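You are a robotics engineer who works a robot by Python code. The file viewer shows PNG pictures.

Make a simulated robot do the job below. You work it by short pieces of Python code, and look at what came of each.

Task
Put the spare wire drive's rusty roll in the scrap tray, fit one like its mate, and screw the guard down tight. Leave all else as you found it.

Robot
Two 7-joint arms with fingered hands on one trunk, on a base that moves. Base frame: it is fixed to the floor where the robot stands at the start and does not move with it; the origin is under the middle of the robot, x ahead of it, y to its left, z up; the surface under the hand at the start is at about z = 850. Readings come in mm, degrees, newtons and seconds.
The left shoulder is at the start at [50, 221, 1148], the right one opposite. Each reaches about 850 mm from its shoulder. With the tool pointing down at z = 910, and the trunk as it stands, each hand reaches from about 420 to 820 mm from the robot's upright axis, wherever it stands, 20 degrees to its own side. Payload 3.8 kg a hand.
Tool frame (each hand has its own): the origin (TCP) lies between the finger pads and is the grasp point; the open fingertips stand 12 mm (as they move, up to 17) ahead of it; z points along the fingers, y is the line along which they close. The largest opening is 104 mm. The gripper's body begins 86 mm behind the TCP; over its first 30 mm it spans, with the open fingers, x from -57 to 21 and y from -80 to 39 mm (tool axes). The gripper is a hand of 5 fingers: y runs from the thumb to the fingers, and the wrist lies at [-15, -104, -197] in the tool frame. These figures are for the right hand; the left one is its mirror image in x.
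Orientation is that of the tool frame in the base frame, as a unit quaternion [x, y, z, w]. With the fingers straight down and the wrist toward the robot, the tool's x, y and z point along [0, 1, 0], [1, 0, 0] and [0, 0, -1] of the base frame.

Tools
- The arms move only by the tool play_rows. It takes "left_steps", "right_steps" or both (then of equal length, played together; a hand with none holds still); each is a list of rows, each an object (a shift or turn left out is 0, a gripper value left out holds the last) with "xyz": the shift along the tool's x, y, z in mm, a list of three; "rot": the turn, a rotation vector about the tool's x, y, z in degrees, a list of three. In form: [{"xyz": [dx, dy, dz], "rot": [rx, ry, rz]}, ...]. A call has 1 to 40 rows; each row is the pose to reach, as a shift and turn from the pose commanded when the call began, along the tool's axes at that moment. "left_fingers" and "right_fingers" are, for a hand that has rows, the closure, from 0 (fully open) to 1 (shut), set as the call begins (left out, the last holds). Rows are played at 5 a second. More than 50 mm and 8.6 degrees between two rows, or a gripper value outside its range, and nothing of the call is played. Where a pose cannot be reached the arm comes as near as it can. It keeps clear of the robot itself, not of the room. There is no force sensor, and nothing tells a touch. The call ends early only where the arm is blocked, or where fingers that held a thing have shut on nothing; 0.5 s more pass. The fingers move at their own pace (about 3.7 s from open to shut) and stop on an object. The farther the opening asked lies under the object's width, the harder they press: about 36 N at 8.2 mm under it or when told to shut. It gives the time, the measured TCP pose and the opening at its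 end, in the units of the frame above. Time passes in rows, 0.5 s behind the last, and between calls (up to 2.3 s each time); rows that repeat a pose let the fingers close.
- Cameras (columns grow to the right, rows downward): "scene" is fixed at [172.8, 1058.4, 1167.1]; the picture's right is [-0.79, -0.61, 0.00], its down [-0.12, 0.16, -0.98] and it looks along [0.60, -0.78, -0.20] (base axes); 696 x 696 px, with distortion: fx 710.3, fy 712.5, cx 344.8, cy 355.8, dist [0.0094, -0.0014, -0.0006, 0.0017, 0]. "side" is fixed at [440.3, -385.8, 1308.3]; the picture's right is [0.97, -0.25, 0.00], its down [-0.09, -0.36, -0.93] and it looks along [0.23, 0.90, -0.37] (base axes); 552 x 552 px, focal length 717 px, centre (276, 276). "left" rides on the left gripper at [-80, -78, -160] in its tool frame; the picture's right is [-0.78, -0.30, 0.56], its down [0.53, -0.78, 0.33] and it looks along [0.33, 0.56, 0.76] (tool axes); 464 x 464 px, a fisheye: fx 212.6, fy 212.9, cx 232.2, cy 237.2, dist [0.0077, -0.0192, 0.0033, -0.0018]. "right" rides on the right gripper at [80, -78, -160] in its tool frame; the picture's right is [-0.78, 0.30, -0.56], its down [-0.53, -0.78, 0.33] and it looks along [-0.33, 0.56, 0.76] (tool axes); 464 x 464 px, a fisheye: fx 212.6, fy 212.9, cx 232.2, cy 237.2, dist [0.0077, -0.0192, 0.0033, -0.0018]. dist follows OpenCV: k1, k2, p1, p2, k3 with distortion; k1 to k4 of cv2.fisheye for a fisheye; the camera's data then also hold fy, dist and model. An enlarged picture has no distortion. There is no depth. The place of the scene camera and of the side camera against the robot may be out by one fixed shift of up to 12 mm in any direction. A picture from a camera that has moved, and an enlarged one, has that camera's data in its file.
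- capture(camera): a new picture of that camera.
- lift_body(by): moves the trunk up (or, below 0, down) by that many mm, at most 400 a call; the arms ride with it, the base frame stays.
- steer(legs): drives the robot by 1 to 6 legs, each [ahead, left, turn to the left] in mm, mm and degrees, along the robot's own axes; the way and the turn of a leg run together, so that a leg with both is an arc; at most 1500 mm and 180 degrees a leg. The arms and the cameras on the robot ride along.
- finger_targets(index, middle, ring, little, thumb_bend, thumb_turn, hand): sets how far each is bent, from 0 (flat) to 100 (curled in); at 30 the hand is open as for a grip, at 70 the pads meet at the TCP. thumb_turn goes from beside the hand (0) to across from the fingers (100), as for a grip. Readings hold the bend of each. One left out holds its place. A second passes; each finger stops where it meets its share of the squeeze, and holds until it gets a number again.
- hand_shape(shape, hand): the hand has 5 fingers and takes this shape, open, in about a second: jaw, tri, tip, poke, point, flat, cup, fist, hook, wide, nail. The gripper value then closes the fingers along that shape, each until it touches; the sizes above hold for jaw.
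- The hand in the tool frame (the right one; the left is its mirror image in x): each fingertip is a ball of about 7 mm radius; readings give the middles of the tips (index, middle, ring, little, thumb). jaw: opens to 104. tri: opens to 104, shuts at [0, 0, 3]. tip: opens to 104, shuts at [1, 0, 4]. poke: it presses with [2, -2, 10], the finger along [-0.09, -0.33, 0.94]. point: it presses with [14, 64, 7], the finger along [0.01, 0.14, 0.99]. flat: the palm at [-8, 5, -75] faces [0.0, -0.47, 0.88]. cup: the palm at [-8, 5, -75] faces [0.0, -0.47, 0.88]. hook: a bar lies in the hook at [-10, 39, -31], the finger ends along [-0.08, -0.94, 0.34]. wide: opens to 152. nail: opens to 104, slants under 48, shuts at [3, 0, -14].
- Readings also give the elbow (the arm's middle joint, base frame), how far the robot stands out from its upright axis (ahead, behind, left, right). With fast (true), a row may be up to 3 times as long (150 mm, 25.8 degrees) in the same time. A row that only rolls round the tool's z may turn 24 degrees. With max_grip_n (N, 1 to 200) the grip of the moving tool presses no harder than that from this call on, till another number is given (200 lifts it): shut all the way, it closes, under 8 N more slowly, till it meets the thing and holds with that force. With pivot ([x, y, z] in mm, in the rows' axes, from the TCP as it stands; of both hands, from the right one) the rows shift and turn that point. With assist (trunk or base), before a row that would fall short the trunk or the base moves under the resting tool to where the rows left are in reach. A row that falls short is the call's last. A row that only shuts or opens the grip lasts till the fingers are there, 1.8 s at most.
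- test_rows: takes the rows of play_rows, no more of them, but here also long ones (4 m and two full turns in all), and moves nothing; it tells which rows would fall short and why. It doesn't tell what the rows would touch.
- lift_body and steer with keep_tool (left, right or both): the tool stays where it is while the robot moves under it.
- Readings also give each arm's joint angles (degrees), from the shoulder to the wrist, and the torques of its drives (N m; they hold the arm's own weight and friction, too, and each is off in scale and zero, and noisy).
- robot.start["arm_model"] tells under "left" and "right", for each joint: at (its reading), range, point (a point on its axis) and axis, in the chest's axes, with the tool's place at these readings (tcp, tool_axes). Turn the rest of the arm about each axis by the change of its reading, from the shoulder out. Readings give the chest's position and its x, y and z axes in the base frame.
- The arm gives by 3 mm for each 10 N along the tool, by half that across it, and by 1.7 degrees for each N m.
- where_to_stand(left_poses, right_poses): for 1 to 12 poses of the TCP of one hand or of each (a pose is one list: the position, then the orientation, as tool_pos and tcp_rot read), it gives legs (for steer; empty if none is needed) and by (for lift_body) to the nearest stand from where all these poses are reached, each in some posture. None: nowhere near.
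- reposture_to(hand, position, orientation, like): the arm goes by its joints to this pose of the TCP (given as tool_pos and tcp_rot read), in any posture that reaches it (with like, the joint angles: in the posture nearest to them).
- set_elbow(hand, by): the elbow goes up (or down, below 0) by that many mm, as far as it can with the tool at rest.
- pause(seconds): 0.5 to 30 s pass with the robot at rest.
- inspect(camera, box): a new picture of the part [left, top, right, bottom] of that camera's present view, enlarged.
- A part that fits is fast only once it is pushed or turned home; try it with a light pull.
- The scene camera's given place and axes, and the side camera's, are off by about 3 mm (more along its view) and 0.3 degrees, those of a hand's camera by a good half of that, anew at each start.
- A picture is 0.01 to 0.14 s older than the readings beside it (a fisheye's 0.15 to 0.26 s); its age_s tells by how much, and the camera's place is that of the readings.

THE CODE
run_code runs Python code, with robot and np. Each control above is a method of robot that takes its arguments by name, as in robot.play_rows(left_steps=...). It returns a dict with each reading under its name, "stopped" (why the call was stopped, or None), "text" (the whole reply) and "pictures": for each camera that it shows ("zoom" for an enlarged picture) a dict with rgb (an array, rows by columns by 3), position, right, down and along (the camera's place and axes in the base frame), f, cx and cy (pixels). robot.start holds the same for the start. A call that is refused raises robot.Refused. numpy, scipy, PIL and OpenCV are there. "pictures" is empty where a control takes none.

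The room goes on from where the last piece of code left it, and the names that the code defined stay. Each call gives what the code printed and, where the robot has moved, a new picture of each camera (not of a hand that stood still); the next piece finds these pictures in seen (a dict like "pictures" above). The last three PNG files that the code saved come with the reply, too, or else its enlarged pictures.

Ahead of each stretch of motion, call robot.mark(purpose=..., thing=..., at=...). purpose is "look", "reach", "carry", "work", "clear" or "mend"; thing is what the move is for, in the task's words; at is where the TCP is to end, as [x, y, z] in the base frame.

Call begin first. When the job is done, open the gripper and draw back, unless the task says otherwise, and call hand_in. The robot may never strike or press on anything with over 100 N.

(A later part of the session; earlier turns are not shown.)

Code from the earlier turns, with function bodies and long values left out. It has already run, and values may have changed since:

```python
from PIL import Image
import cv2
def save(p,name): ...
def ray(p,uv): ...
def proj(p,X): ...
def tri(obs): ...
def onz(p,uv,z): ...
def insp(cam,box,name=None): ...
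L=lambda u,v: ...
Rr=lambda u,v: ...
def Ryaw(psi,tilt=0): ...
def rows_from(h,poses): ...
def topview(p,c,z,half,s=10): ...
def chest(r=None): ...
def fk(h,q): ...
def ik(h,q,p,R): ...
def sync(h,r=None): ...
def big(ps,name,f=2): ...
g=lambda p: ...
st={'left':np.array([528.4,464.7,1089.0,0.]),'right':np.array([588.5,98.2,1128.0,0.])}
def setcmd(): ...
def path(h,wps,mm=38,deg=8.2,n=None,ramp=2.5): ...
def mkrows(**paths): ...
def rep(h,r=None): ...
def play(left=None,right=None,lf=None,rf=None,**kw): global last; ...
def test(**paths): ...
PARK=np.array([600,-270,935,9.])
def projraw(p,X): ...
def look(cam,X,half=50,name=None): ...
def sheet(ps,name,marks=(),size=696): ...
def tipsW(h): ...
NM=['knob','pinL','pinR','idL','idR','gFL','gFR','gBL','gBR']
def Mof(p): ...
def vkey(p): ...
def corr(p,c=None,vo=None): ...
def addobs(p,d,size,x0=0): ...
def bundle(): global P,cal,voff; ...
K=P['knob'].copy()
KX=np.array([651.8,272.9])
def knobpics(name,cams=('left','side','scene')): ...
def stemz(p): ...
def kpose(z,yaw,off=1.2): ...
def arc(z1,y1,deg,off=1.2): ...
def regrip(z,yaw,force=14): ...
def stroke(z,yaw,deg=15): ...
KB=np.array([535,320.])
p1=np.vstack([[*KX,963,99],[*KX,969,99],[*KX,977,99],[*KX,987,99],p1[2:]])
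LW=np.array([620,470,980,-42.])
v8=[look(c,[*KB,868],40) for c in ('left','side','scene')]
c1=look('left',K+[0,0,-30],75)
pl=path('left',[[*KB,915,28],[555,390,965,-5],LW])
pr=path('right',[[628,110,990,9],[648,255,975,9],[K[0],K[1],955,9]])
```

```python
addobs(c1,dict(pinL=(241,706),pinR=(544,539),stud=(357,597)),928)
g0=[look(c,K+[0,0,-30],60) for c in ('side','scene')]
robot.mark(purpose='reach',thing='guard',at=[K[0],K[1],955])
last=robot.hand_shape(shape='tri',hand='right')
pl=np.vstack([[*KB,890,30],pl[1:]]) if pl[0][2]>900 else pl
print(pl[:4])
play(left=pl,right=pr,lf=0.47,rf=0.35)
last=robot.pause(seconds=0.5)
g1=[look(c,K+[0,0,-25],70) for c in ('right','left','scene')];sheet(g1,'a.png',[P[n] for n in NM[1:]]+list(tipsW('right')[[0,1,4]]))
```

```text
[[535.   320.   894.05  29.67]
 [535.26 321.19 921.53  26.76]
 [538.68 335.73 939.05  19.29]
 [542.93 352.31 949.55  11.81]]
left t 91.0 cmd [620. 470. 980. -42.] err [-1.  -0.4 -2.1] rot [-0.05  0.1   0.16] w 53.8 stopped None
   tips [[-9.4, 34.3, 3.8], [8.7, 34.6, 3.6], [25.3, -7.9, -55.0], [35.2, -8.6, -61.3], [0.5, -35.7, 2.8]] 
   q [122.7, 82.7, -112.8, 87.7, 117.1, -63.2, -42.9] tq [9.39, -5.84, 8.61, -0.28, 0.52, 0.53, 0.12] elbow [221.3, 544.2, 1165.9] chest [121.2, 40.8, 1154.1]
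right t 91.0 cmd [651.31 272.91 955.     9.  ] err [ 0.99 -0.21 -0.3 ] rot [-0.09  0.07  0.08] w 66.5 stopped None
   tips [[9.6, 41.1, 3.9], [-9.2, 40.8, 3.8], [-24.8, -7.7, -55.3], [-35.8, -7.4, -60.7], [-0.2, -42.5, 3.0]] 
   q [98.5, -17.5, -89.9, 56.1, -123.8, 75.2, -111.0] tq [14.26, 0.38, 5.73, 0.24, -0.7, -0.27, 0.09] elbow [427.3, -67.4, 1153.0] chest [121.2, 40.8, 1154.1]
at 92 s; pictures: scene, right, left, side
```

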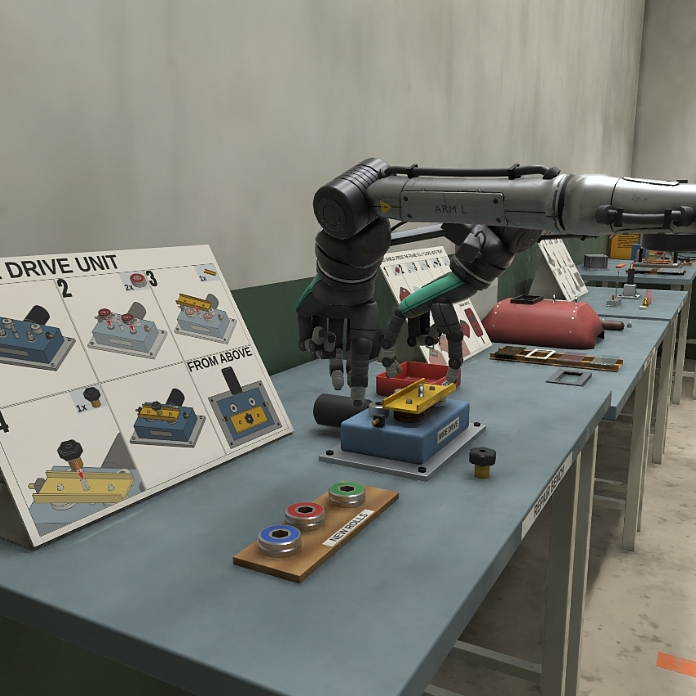

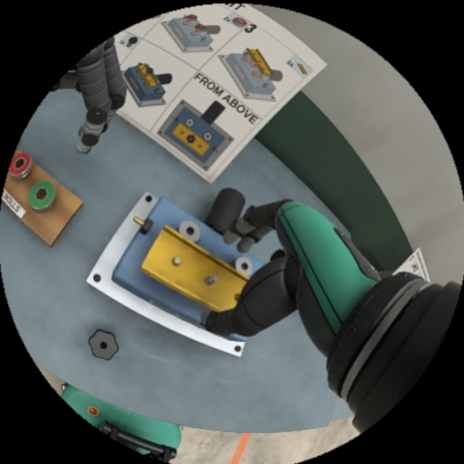

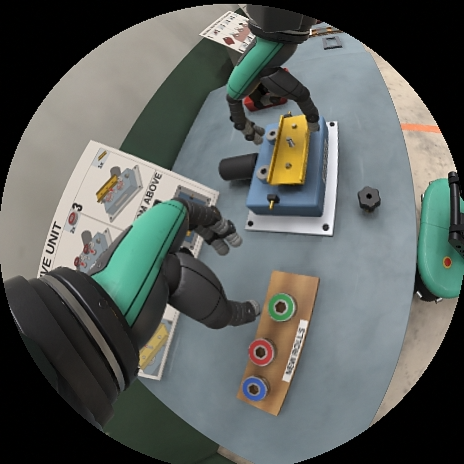

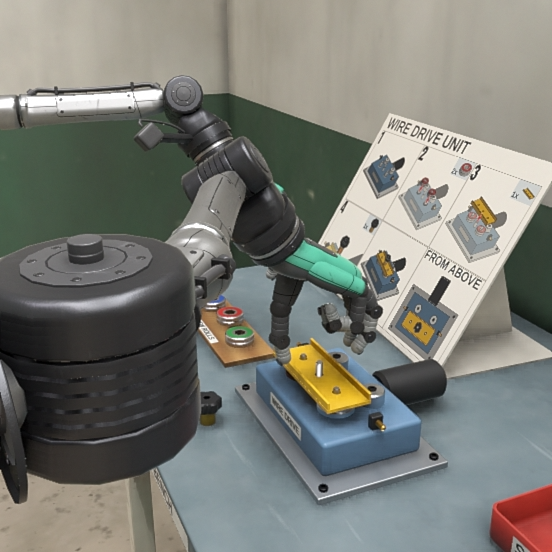

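View /workdir/runs/start0/a.png

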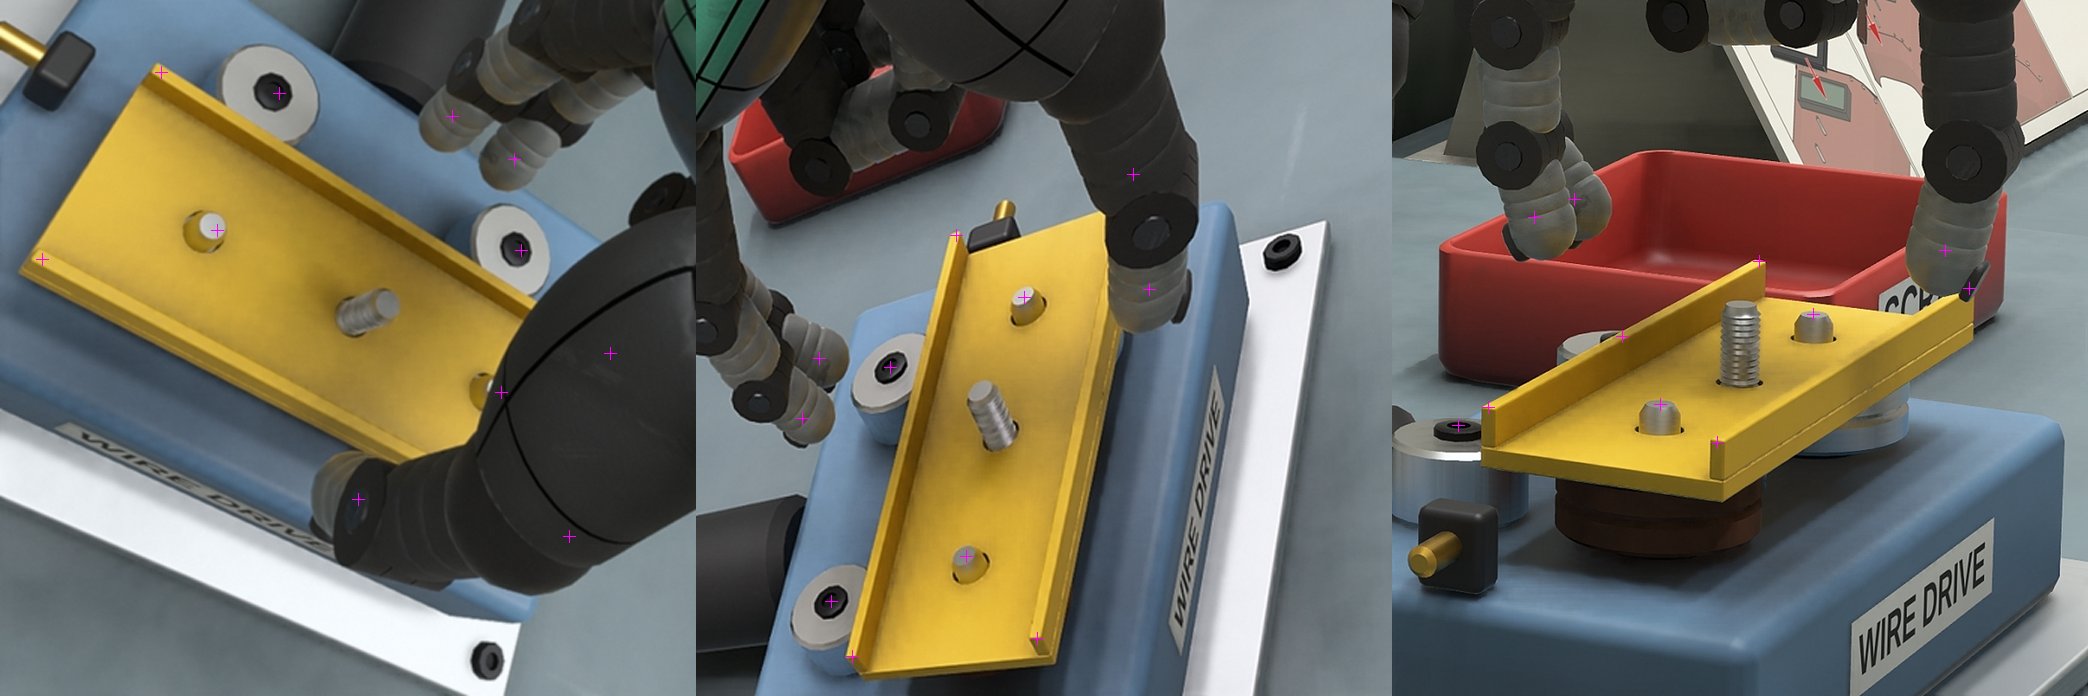

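```python
G=np.array([651.0,272.9,927.5,9.])
robot.mark(purpose='reach',thing='guard',at=G[:3].tolist())
play(right=path('right',[G],mm=12),rf=0.41)
play(right=[G],rf=1.0,max_grip_n=14)
g2=[look(c,K+[0,0,-25],70) for c in ('side','left','scene')];sheet(g2,'a.png',[P[n] for n in NM[1:]])
g2r=look('right',K+[0,0,-25],70)
```

```text
right t 92.9 cmd [651.  272.9 927.5   9. ] err [-0.4 -0.9 -0.2] rot [0.   0.   0.08] w 60.8 stopped None
   tips [[8.5, 37.0, 4.2], [-9.1, 38.5, 4.0], [-24.8, -7.7, -55.3], [-36.2, -7.8, -62.1], [-0.4, -38.0, 2.9]] 
   q [96.1, -17.5, -92.2, 56.3, -125.4, 73.1, -109.2] tq [14.43, -0.41, 5.58, 0.62, -0.7, -0.12, 0.11] elbow [431.4, -66.8, 1139.7] chest [121.1, 40.8, 1154.1]
right t 94.4 cmd [651.  272.9 927.5   9. ] err [ 0.  -1.2 -0.5] rot [0.   0.   0.08] w 44.2 stopped None
   tips [[8.8, 29.9, 3.5], [-9.0, 29.9, 4.2], [-23.5, -7.4, -61.0], [-35.8, -6.8, -67.4], [-0.2, -29.6, 2.7]] 
   q [96.1, -17.5, -92.3, 56.3, -125.4, 73.1, -109.2] tq [14.74, -1.07, 6.16, 0.19, -0.36, -0.19, 0.01] elbow [428.2, -68.9, 1136.7] chest [121.4, 40.8, 1154.1]
at 94 s; pictures: scene, right, side
```

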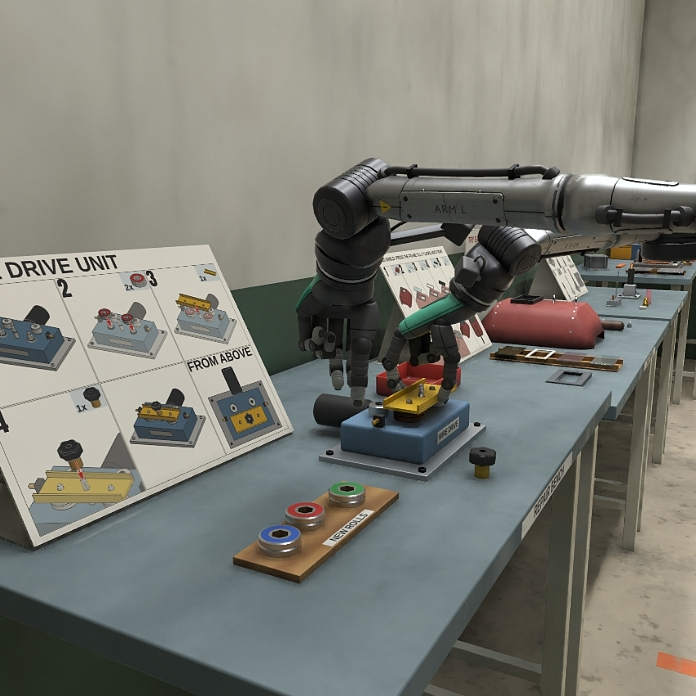

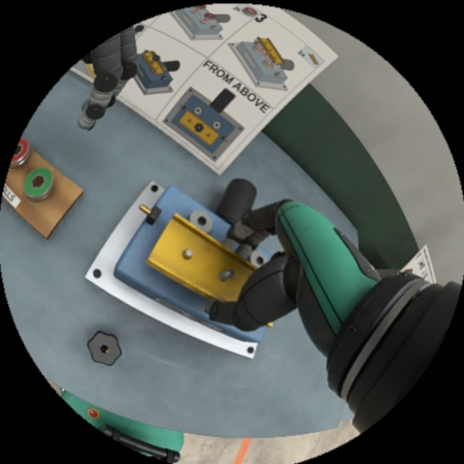

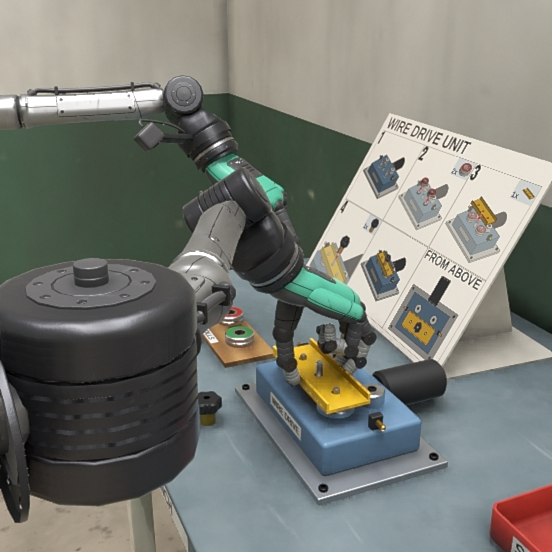

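View /workdir/runs/start0/a.png

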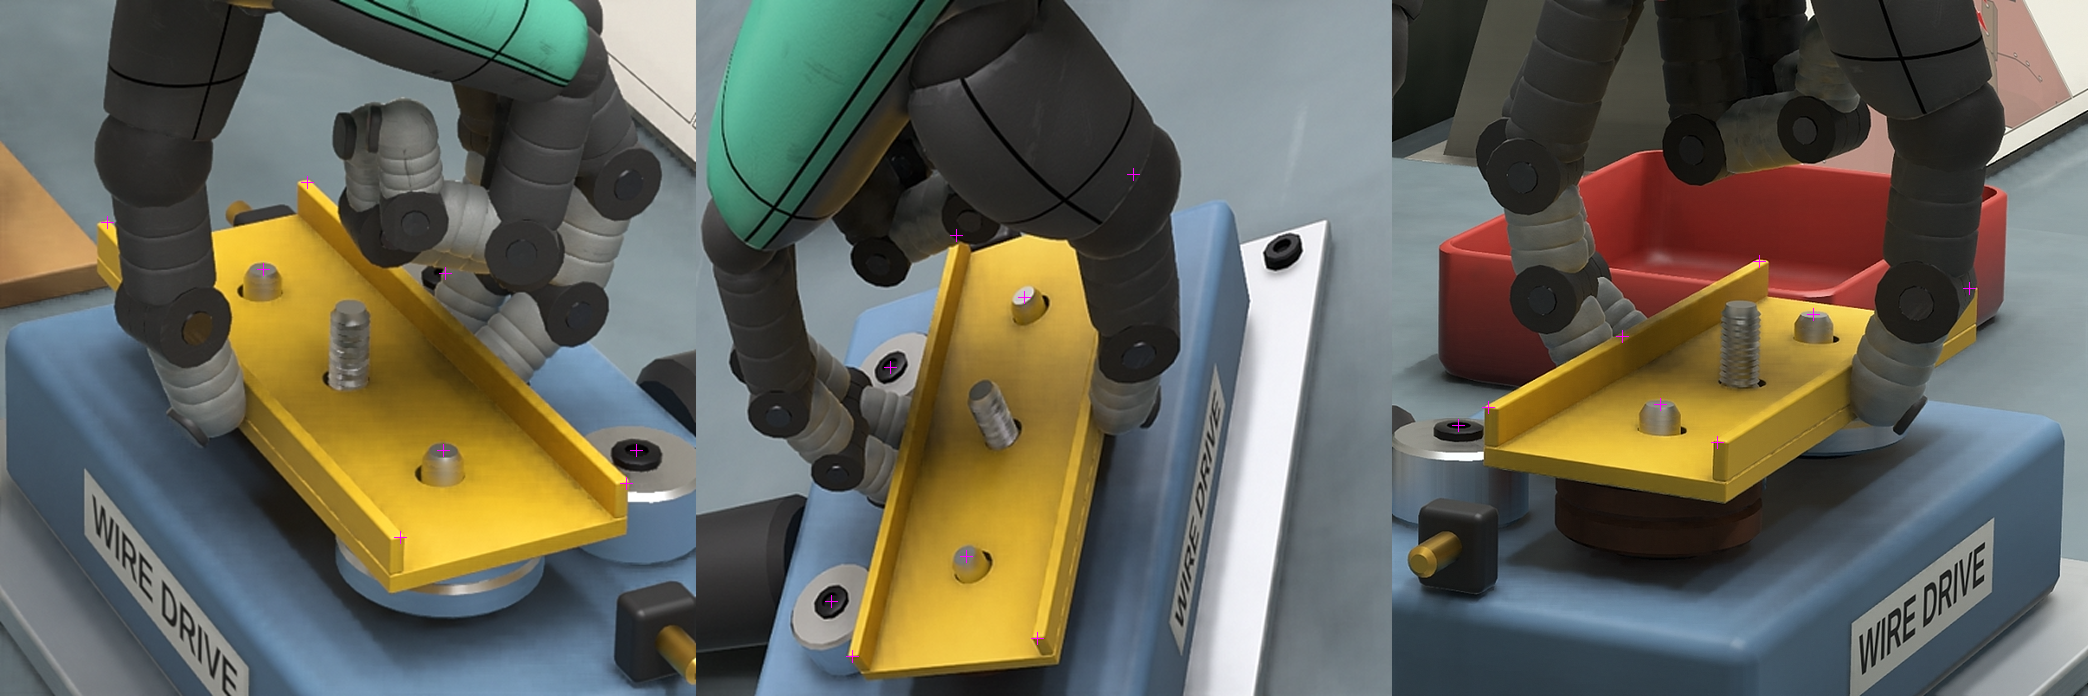

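```python
robot.mark(purpose='carry',thing='guard',at=[651.8,273,957])
play(right=[[651.8,273.0,z,9] for z in (929,932,936,941,947,953,957)])
g3=[look(c,K+[0,0,-20],70) for c in ('side','left','scene')];sheet(g3,'a.png',[P[n]+[0,0,29.5] for n in NM[5:]])
```

```text
right t 96.2 cmd [651.8 273.  957.    9. ] err [ 0.3  0.3 -1.3] rot [0.   0.   0.08] w 43.7 stopped None
   tips [[8.8, 29.9, 3.5], [-9.0, 29.9, 4.2], [-24.9, -3.5, -66.4], [-37.0, -6.4, -70.5], [1.0, -30.0, 2.7]] 
   q [98.9, -17.7, -90.2, 55.9, -123.4, 75.0, -110.9] tq [15.03, -0.3, 6.18, -0.03, -0.54, -0.25, 0.04] elbow [428.4, -65.8, 1153.3] chest [121.2, 40.9, 1154.1]
at 96 s; pictures: scene, right, side
```

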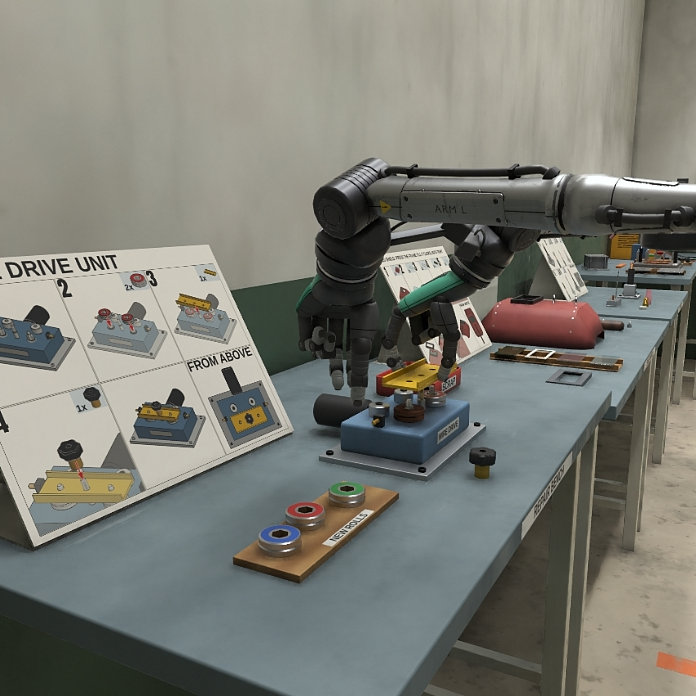

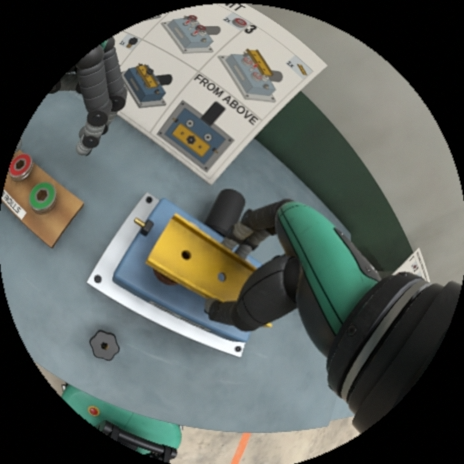

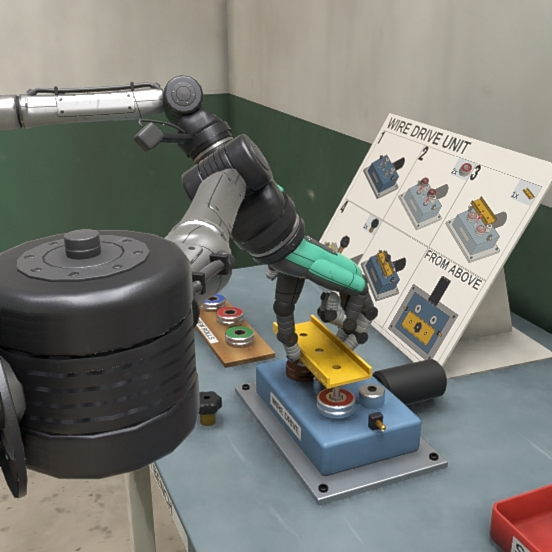

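View /workdir/runs/start0/a.png

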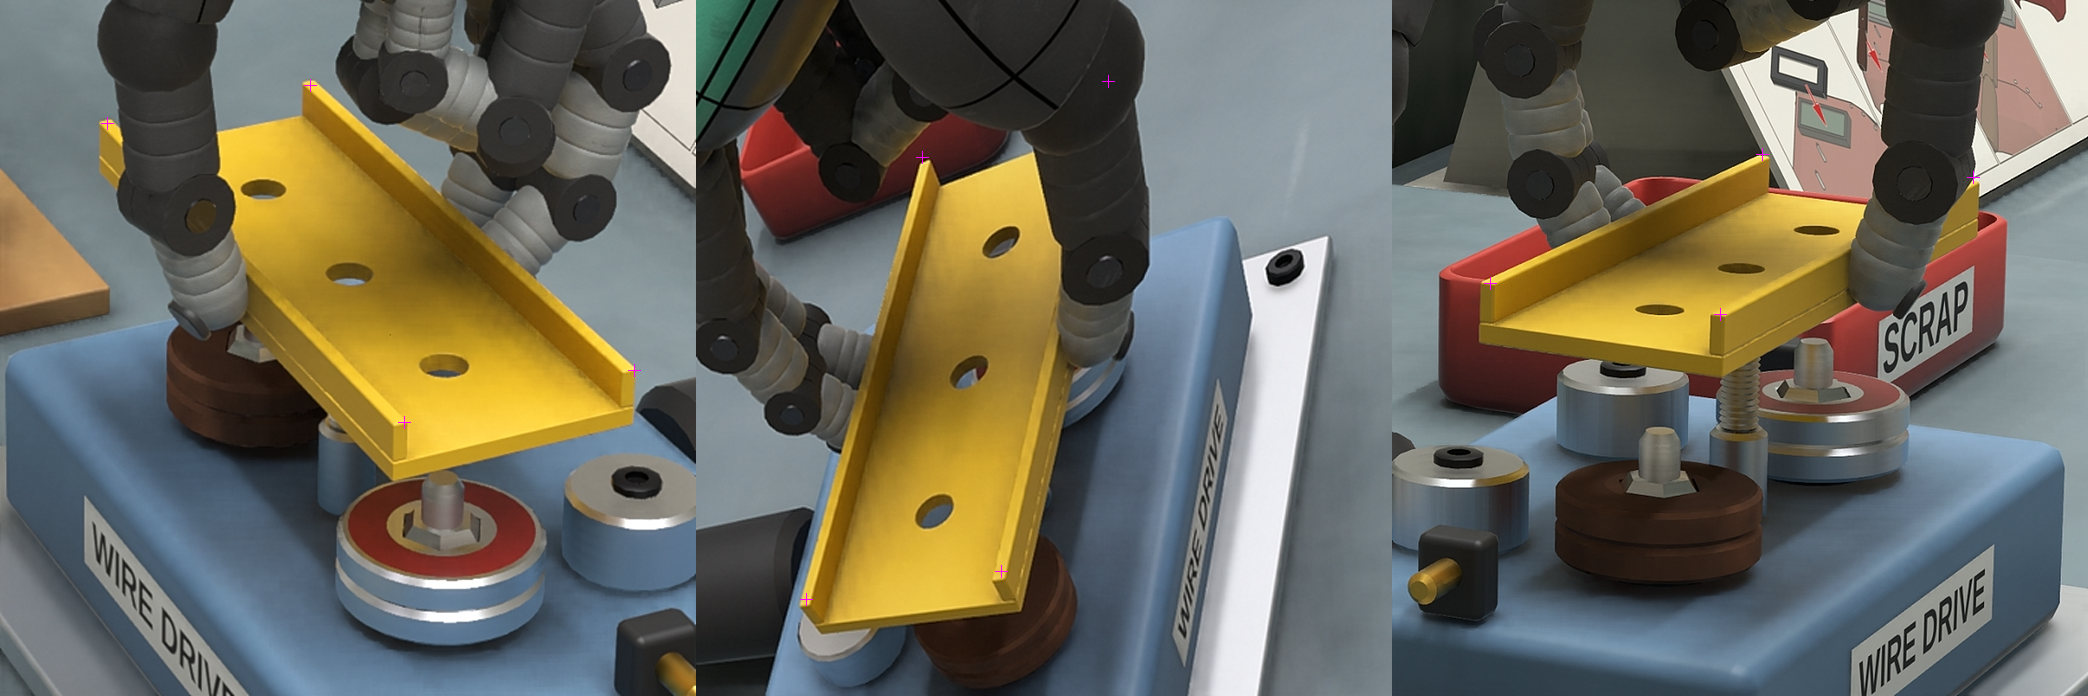

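```python
g3r=look('right',K+[0,0,4.5],70)
PL=P['pinL'].copy()
RX=PL[:2]+[0.7,0]
robot.mark(purpose='reach',thing='rusty roll',at=[*RX,945])
pr=path('right',[[650,255,968,9],[628,110,985,9],PARK+[0,0,10,0]])
pl=path('left',[[643,325,962,-41],[*RX,945,-41]],mm=25)
pl=np.vstack([[st['left']]*4,pl]);print(len(pl),len(pr))
play(left=pl,right=pr,lf=0.5)
h1=[look(c,PL+[0,0,-8],55) for c in ('left','side','scene')];sheet(h1,'a.png',[P[n] for n in ('pinL','pinR','idL','idR')]+list(tipsW('left')[[0,1,4]]-[0,0,34]))
```

```text
13 17
left t 100.1 cmd [645.75 312.14 945.   -41.  ] err [-0.65  0.16 -1.5 ] rot [-0.1  -0.05  0.13] w 51.5 stopped None
   tips [[-9.3, 32.9, 3.2], [8.4, 32.9, 3.8], [25.3, -7.9, -55.0], [36.7, -8.3, -61.0], [0.1, -33.7, 3.3]] 
   q [124.6, 70.0, -121.8, 102.4, 107.1, -45.4, -16.2] tq [10.92, -4.59, 8.92, -0.74, 0.14, 0.67, 0.13] elbow [279.5, 523.8, 1185.7] chest [122.1, 40.4, 1150.7]
right t 100.1 cmd [ 600. -270.  945.    9.] err [-0.1  0.  -2. ] rot [0.   0.   0.08] w 43.1 stopped None
   tips [[8.8, 29.9, 3.5], [-9.0, 29.9, 4.2], [-24.9, -3.5, -66.4], [-37.0, -6.4, -70.5], [-0.5, -30.5, 4.1]] 
   q [99.3, 85.2, -91.8, 120.9, -109.1, 56.7, -147.6] tq [8.46, -0.28, 7.79, 0.63, -0.31, -0.71, 0.08] elbow [216.6, -469.6, 1147.4] chest [122.1, 40.4, 1150.7]
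at 100 s; pictures: scene, right, left, side
```

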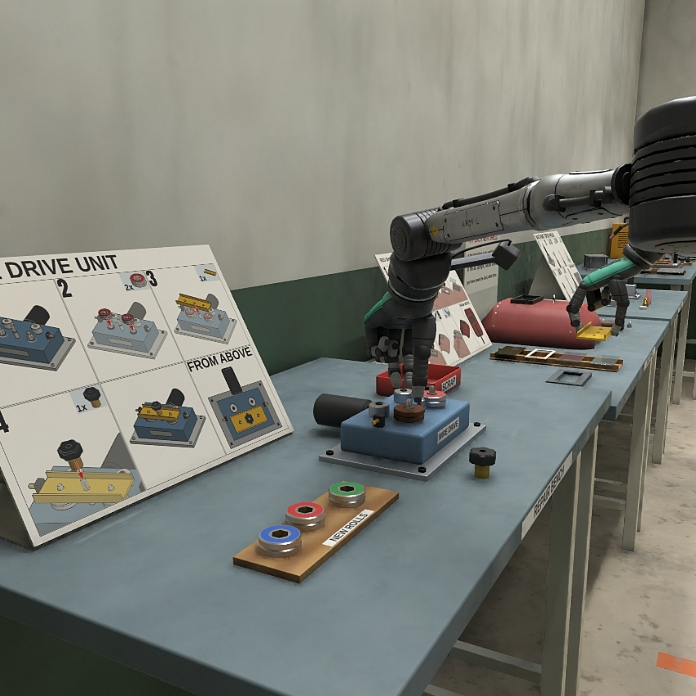

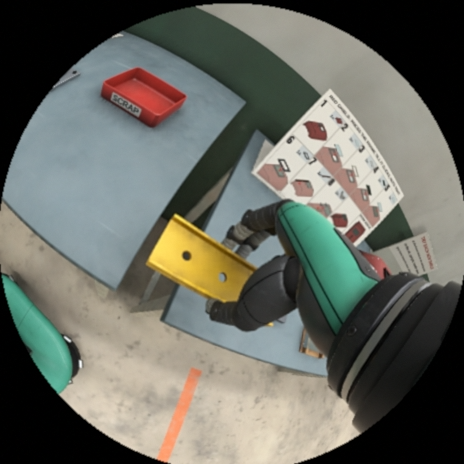

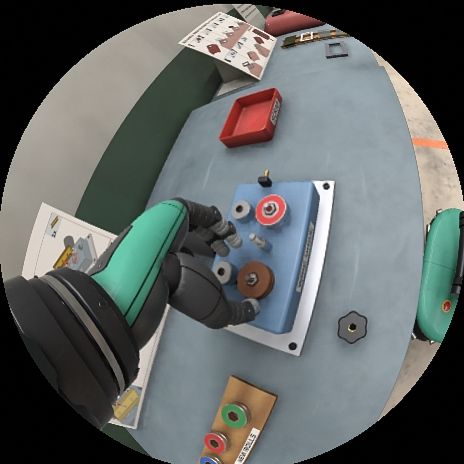

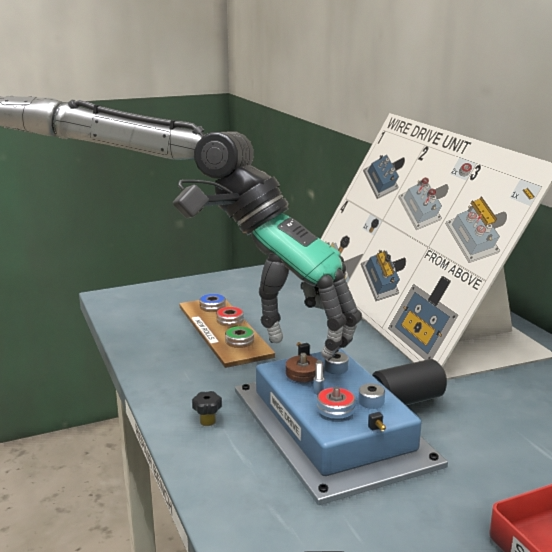

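View /workdir/runs/start0/a.png

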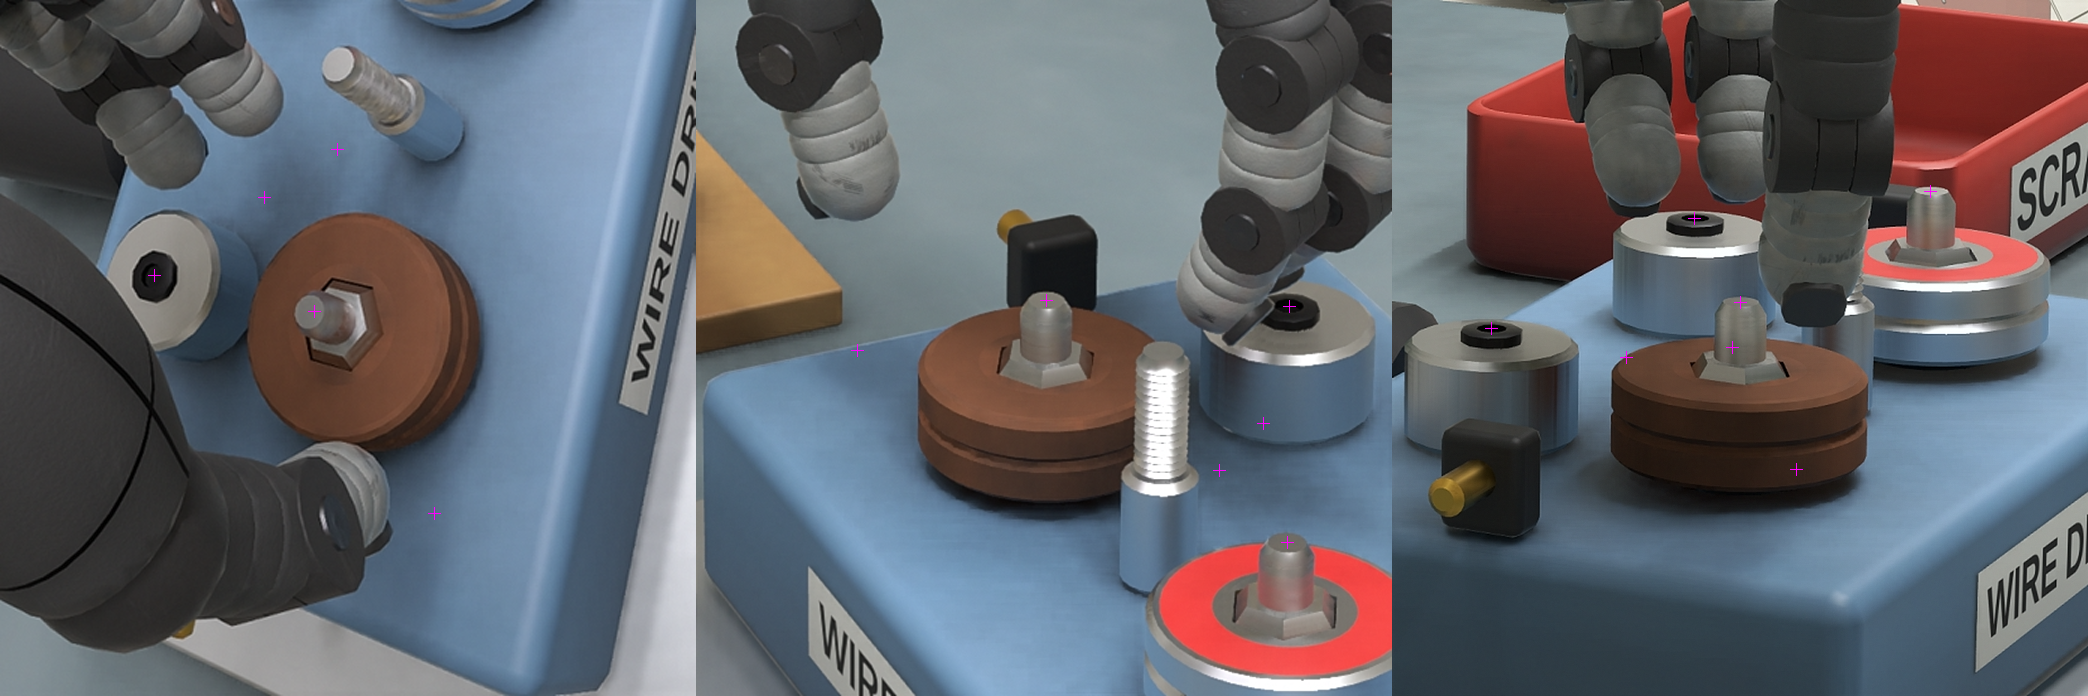

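```python
ims=[topview(p,PL,913.5,24,14) for p in h1]
for im in ims: cv2.circle(im,(336,336),int(18.7*14),(0,255,0),1); cv2.drawMarker(im,(336,336),(0,255,0))
Image.fromarray(np.hstack(ims)).save('b.png')
robot.mark(purpose='reach',thing='rusty roll',at=[*RX,914.5])
play(left=path('left',[[*RX,914.5,-41]],mm=12))
play(left=[st['left']],lf=1.0,max_grip_n=14)
h2=[look(c,PL+[0,0,-8],55) for c in ('left','side','scene')];sheet(h2,'a.png')
```

```text
left t 101.3 cmd [645.75 312.14 914.5  -41.  ] err [-0.55 -0.44 -1.  ] rot [-0.2   0.16  0.13] w 51.5 stopped None
   tips [[-9.3, 32.9, 3.2], [8.4, 32.9, 3.8], [25.3, -7.9, -55.0], [36.7, -8.3, -61.0], [0.1, -33.7, 3.3]] 
   q [120.7, 69.6, -122.3, 102.0, 105.8, -41.6, -16.8] tq [11.27, -4.03, 8.51, -0.66, 0.18, 0.79, 0.09] elbow [281.6, 523.8, 1177.2] chest [122.5, 40.3, 1150.7]
left t 103.0 cmd [645.75 312.14 914.5  -41.  ] err [-0.55 -0.34 -0.9 ] rot [-0.2   0.16  0.13] w 34.0 stopped None
   tips [[-8.8, 22.9, 3.8], [8.6, 22.7, 3.7], [23.8, -7.3, -60.8], [35.8, -8.3, -67.1], [0.2, -24.8, 4.1]] 
   q [120.7, 69.6, -122.3, 102.0, 105.7, -41.5, -16.8] tq [11.89, -3.94, 8.92, -0.61, 0.21, 0.73, 0.09] elbow [282.6, 527.0, 1177.5] chest [122.5, 40.4, 1150.7]
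at 103 s; pictures: scene, left, side
```

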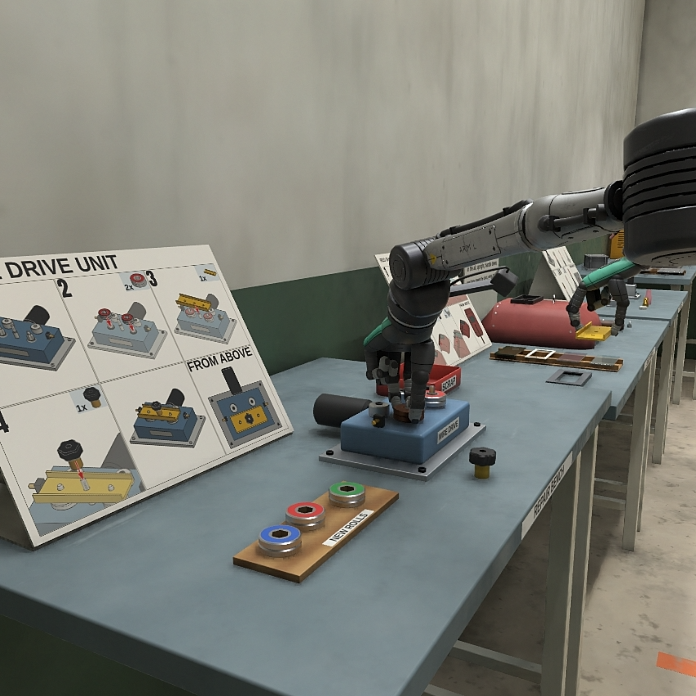

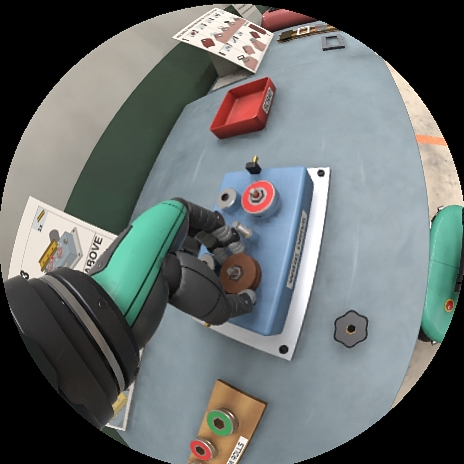

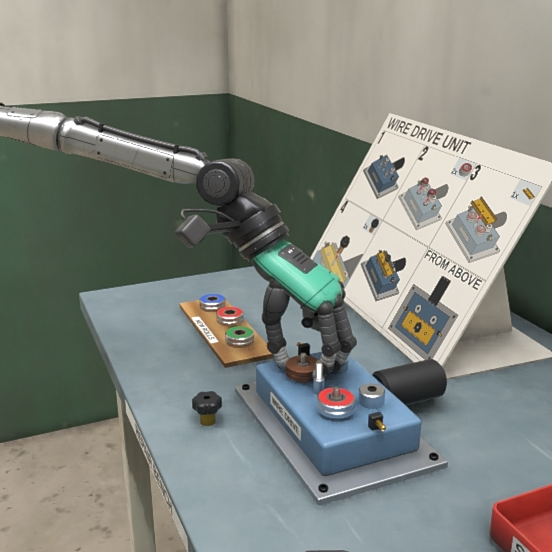

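View /workdir/runs/start0/a.png

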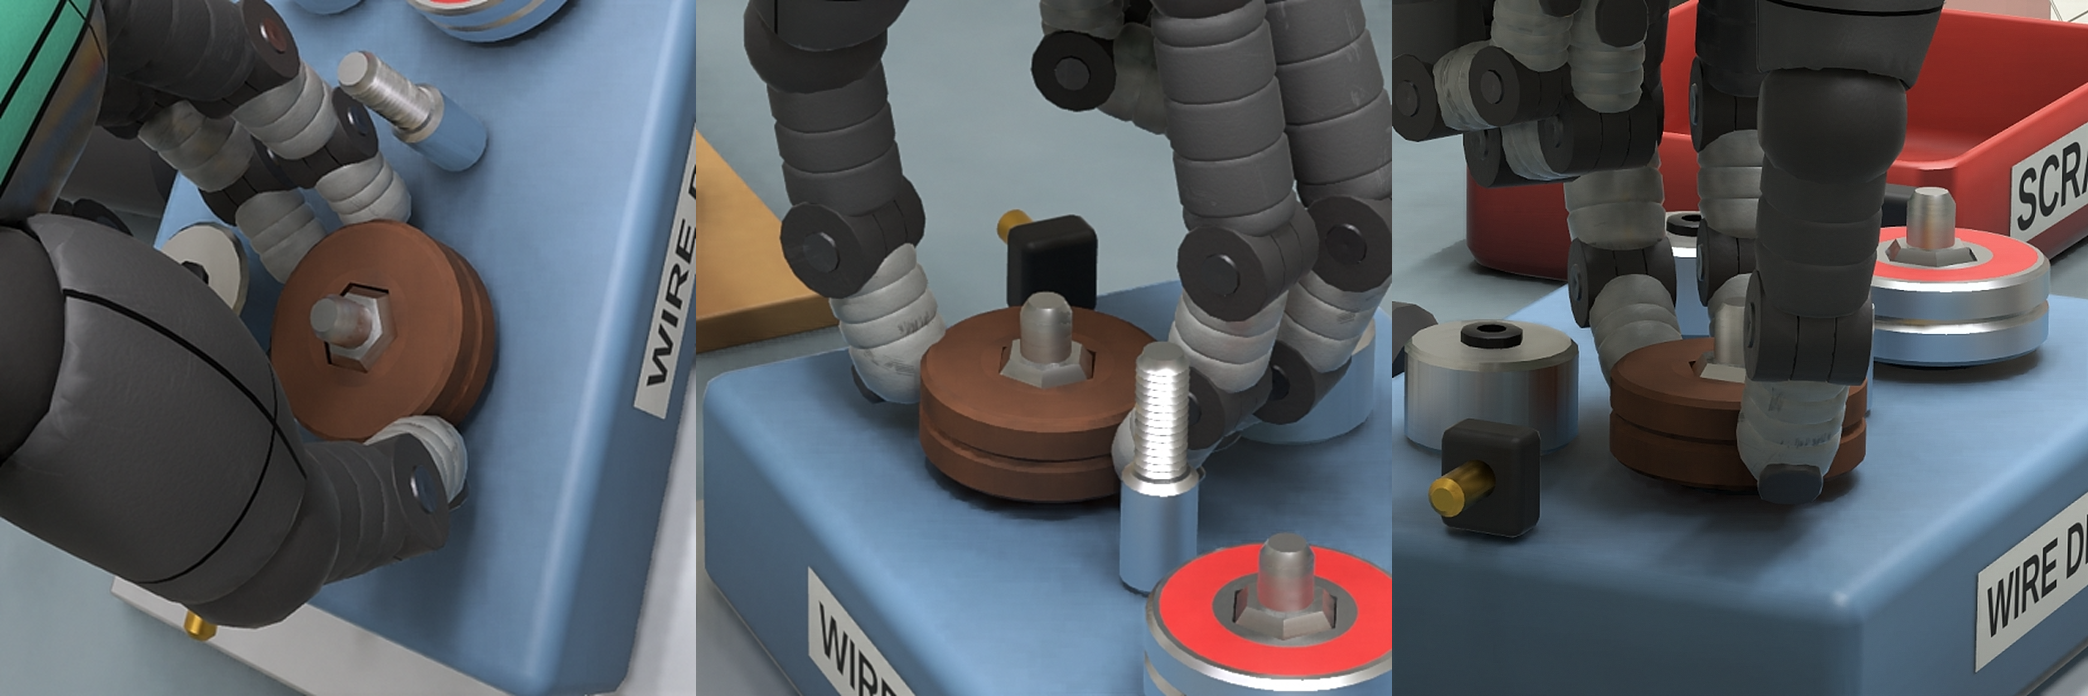

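View /workdir/runs/start0/b.png

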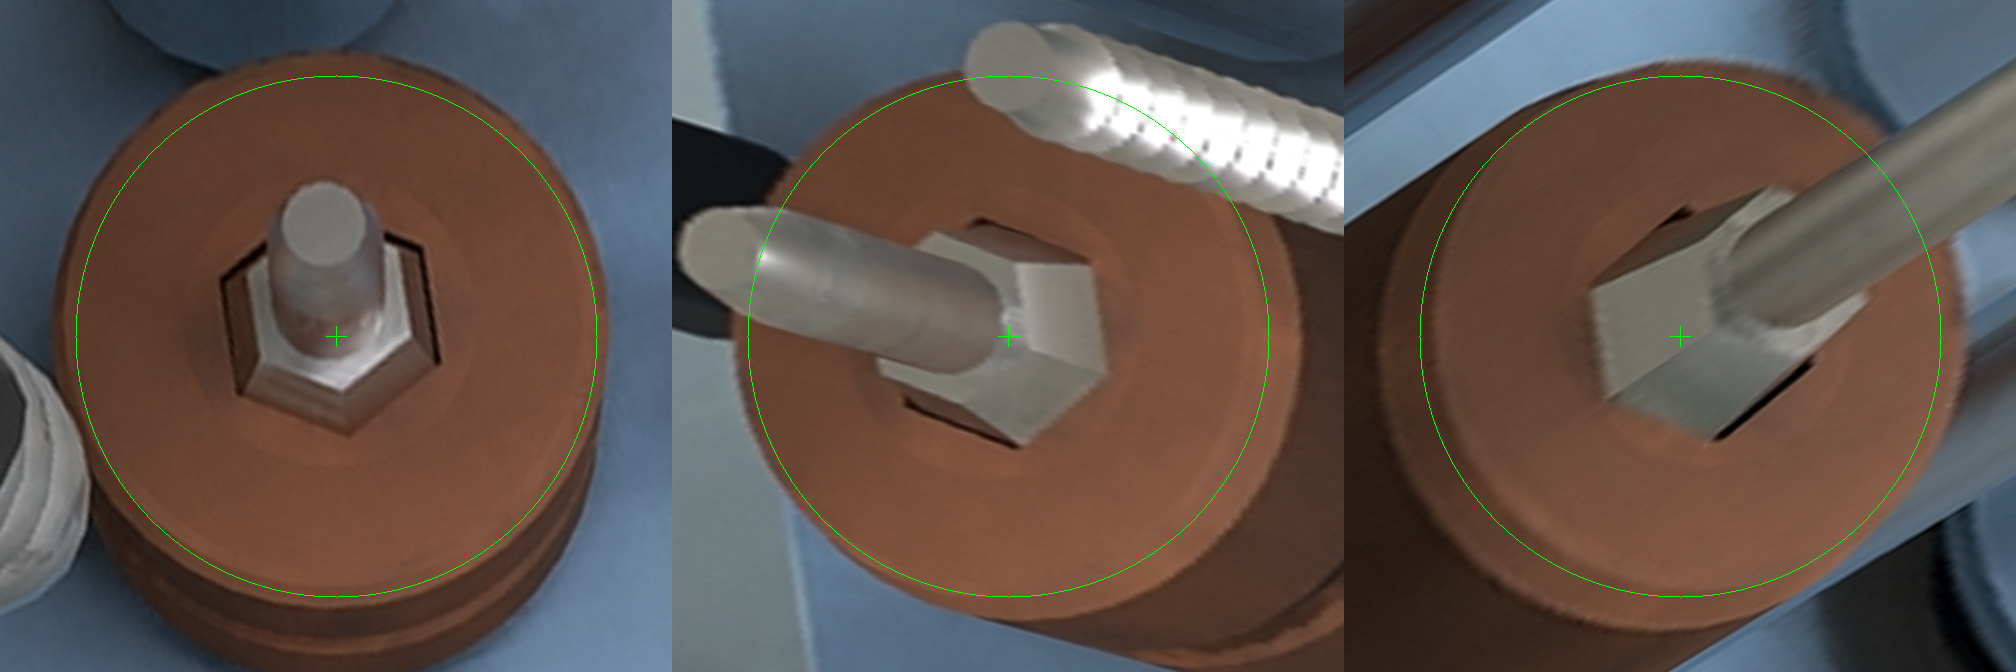

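```python
robot.mark(purpose='carry',thing='rusty roll',at=[*RX,950])
play(left=[[*RX,z,-41] for z in (916,919,923,928,934,942,950)])
h3=[look(c,PL+[0,0,0],55) for c in ('left','side','scene')];sheet(h3,'a.png')
TR=np.array([810,17.])
pl=path('left',[[660,285,968,-41],[790,50,935,-41],[*TR,895,-41],[*TR,876,-41]],mm=32)
pl=np.vstack([pl,[*TR,871,-41],[*TR,868.5,-41]]);print(pl);test(left=pl)
```

```text
left t 104.8 cmd [645.75 312.14 950.   -41.  ] err [-1.25  0.26 -0.9 ] rot [-0.15  0.06  0.13] w 33.7 stopped None
   tips [[-8.8, 22.9, 3.8], [9.7, 23.2, 3.5], [25.5, -4.3, -65.5], [36.8, -5.8, -71.1], [0.2, -24.8, 4.1]] 
   q [123.4, 70.4, -119.5, 102.5, 106.4, -46.7, -15.6] tq [11.88, -3.7, 9.15, -0.43, 0.2, 0.76, 0.1] elbow [277.1, 525.2, 1183.3] chest [122.5, 40.4, 1150.7]
[[649.92 304.08 958.46 -41.  ]
 [660.33 284.38 968.   -41.  ]
 [675.   257.07 967.05 -41.  ]
 [689.78 229.87 965.17 -41.  ]
 [704.61 202.73 962.73 -41.  ]
 [719.47 175.67 959.81 -41.  ]
 [734.36 148.67 956.39 -41.  ]
 [749.28 121.78 952.37 -41.  ]
 [764.23  95.04 947.53 -41.  ]
 [779.21  68.6  941.33 -41.  ]
 [793.97  43.35 931.32 -41.  ]
 [806.15  23.27 911.34 -41.  ]
 [810.    17.   888.41 -41.  ]
 [810.    17.   876.   -41.  ]
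 [810.    17.   871.   -41.  ]
 [810.    17.   868.5  -41.  ]]
every row is in reach
left fingertips at the last pose, as now bent (base frame): [[821.0, -5.0, 864.0], [833.0, 9.0, 864.0], [822.0, 39.0, 933.0], [830.0, 49.0, 939.0], [791.0, 33.0, 865.0]]
at 105 s; pictures: scene, left, side
```

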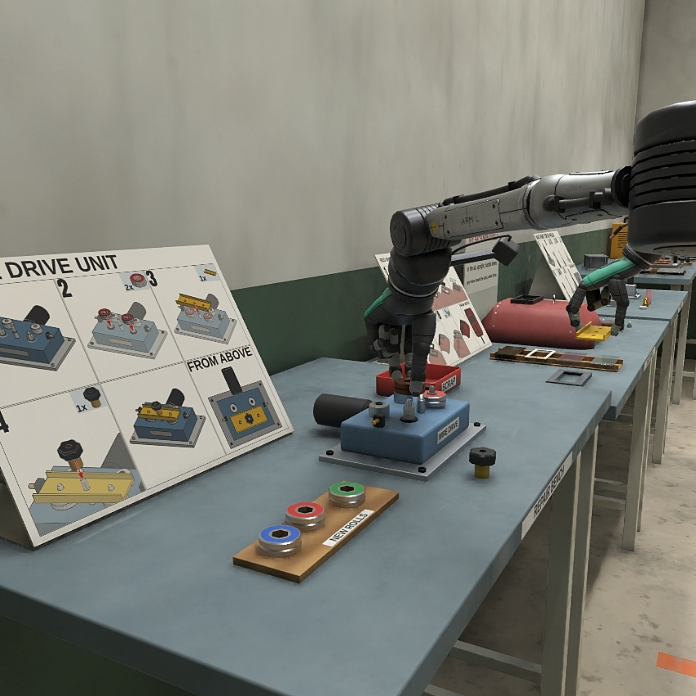

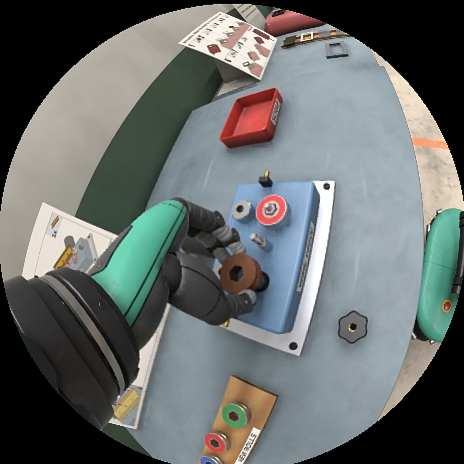

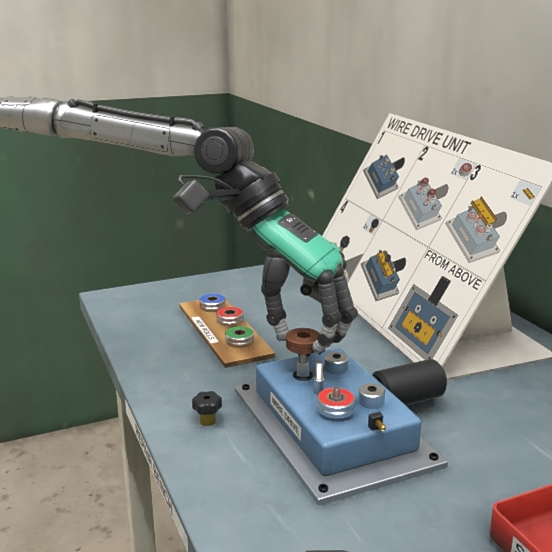

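View /workdir/runs/start0/a.png

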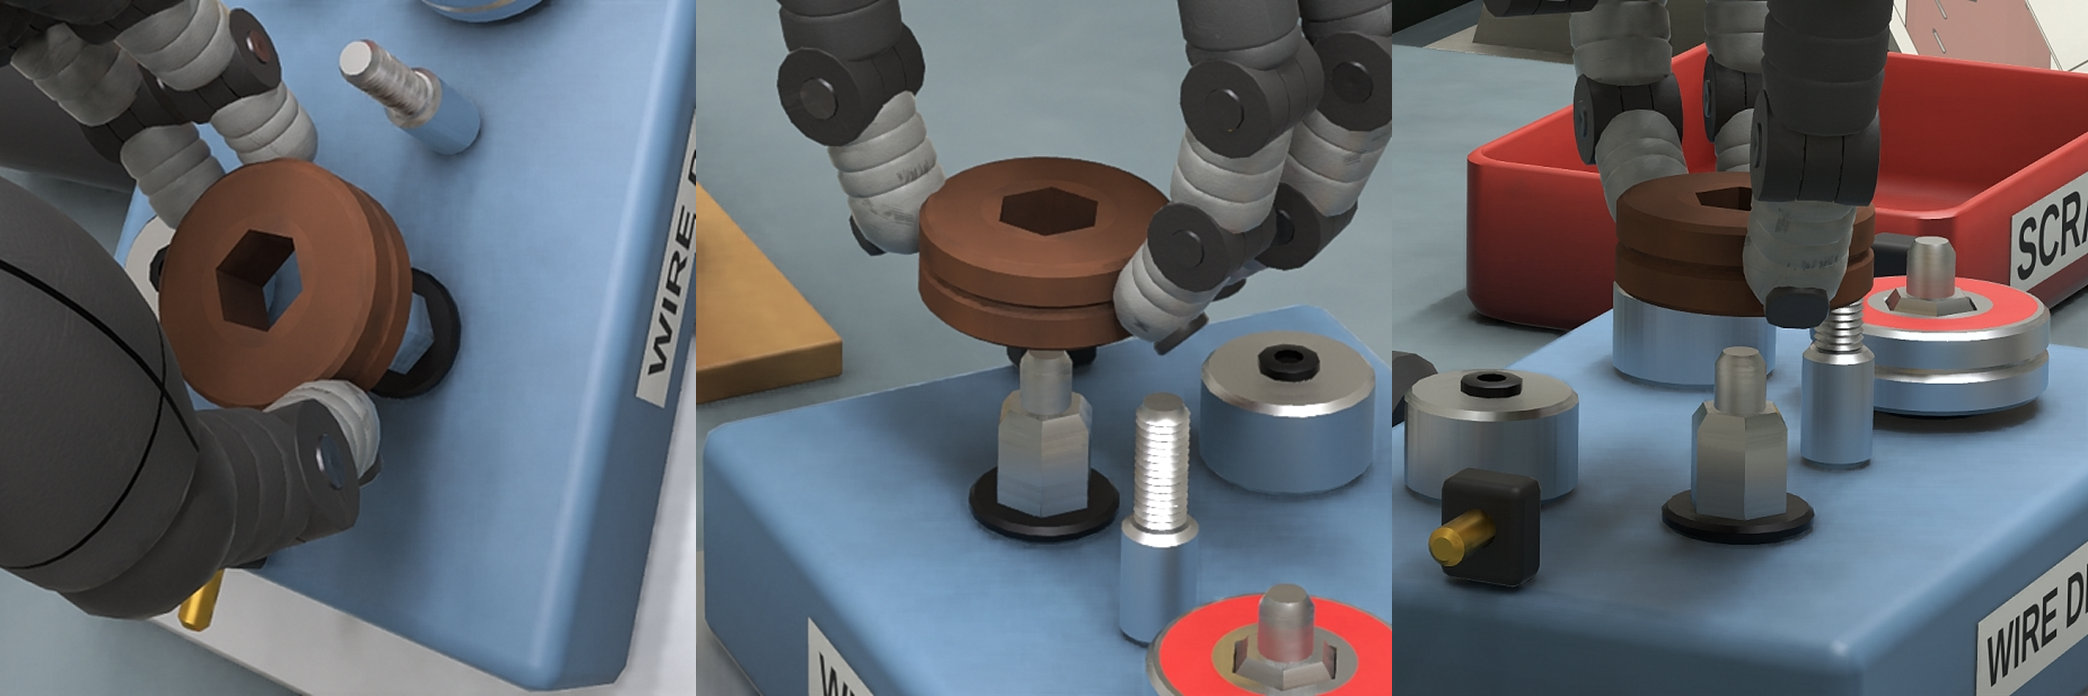

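```python
tt=[look(c,[*TR,870],95) for c in ('left','right')]
ims=[topview(p,TR,882.5,90,4) for p in tt]
for im in ims: cv2.circle(im,(360,360),80,(0,255,0),1)
Image.fromarray(np.hstack(ims)).save('b.png')
```

```text
at 105 s; pictures: b.png
```

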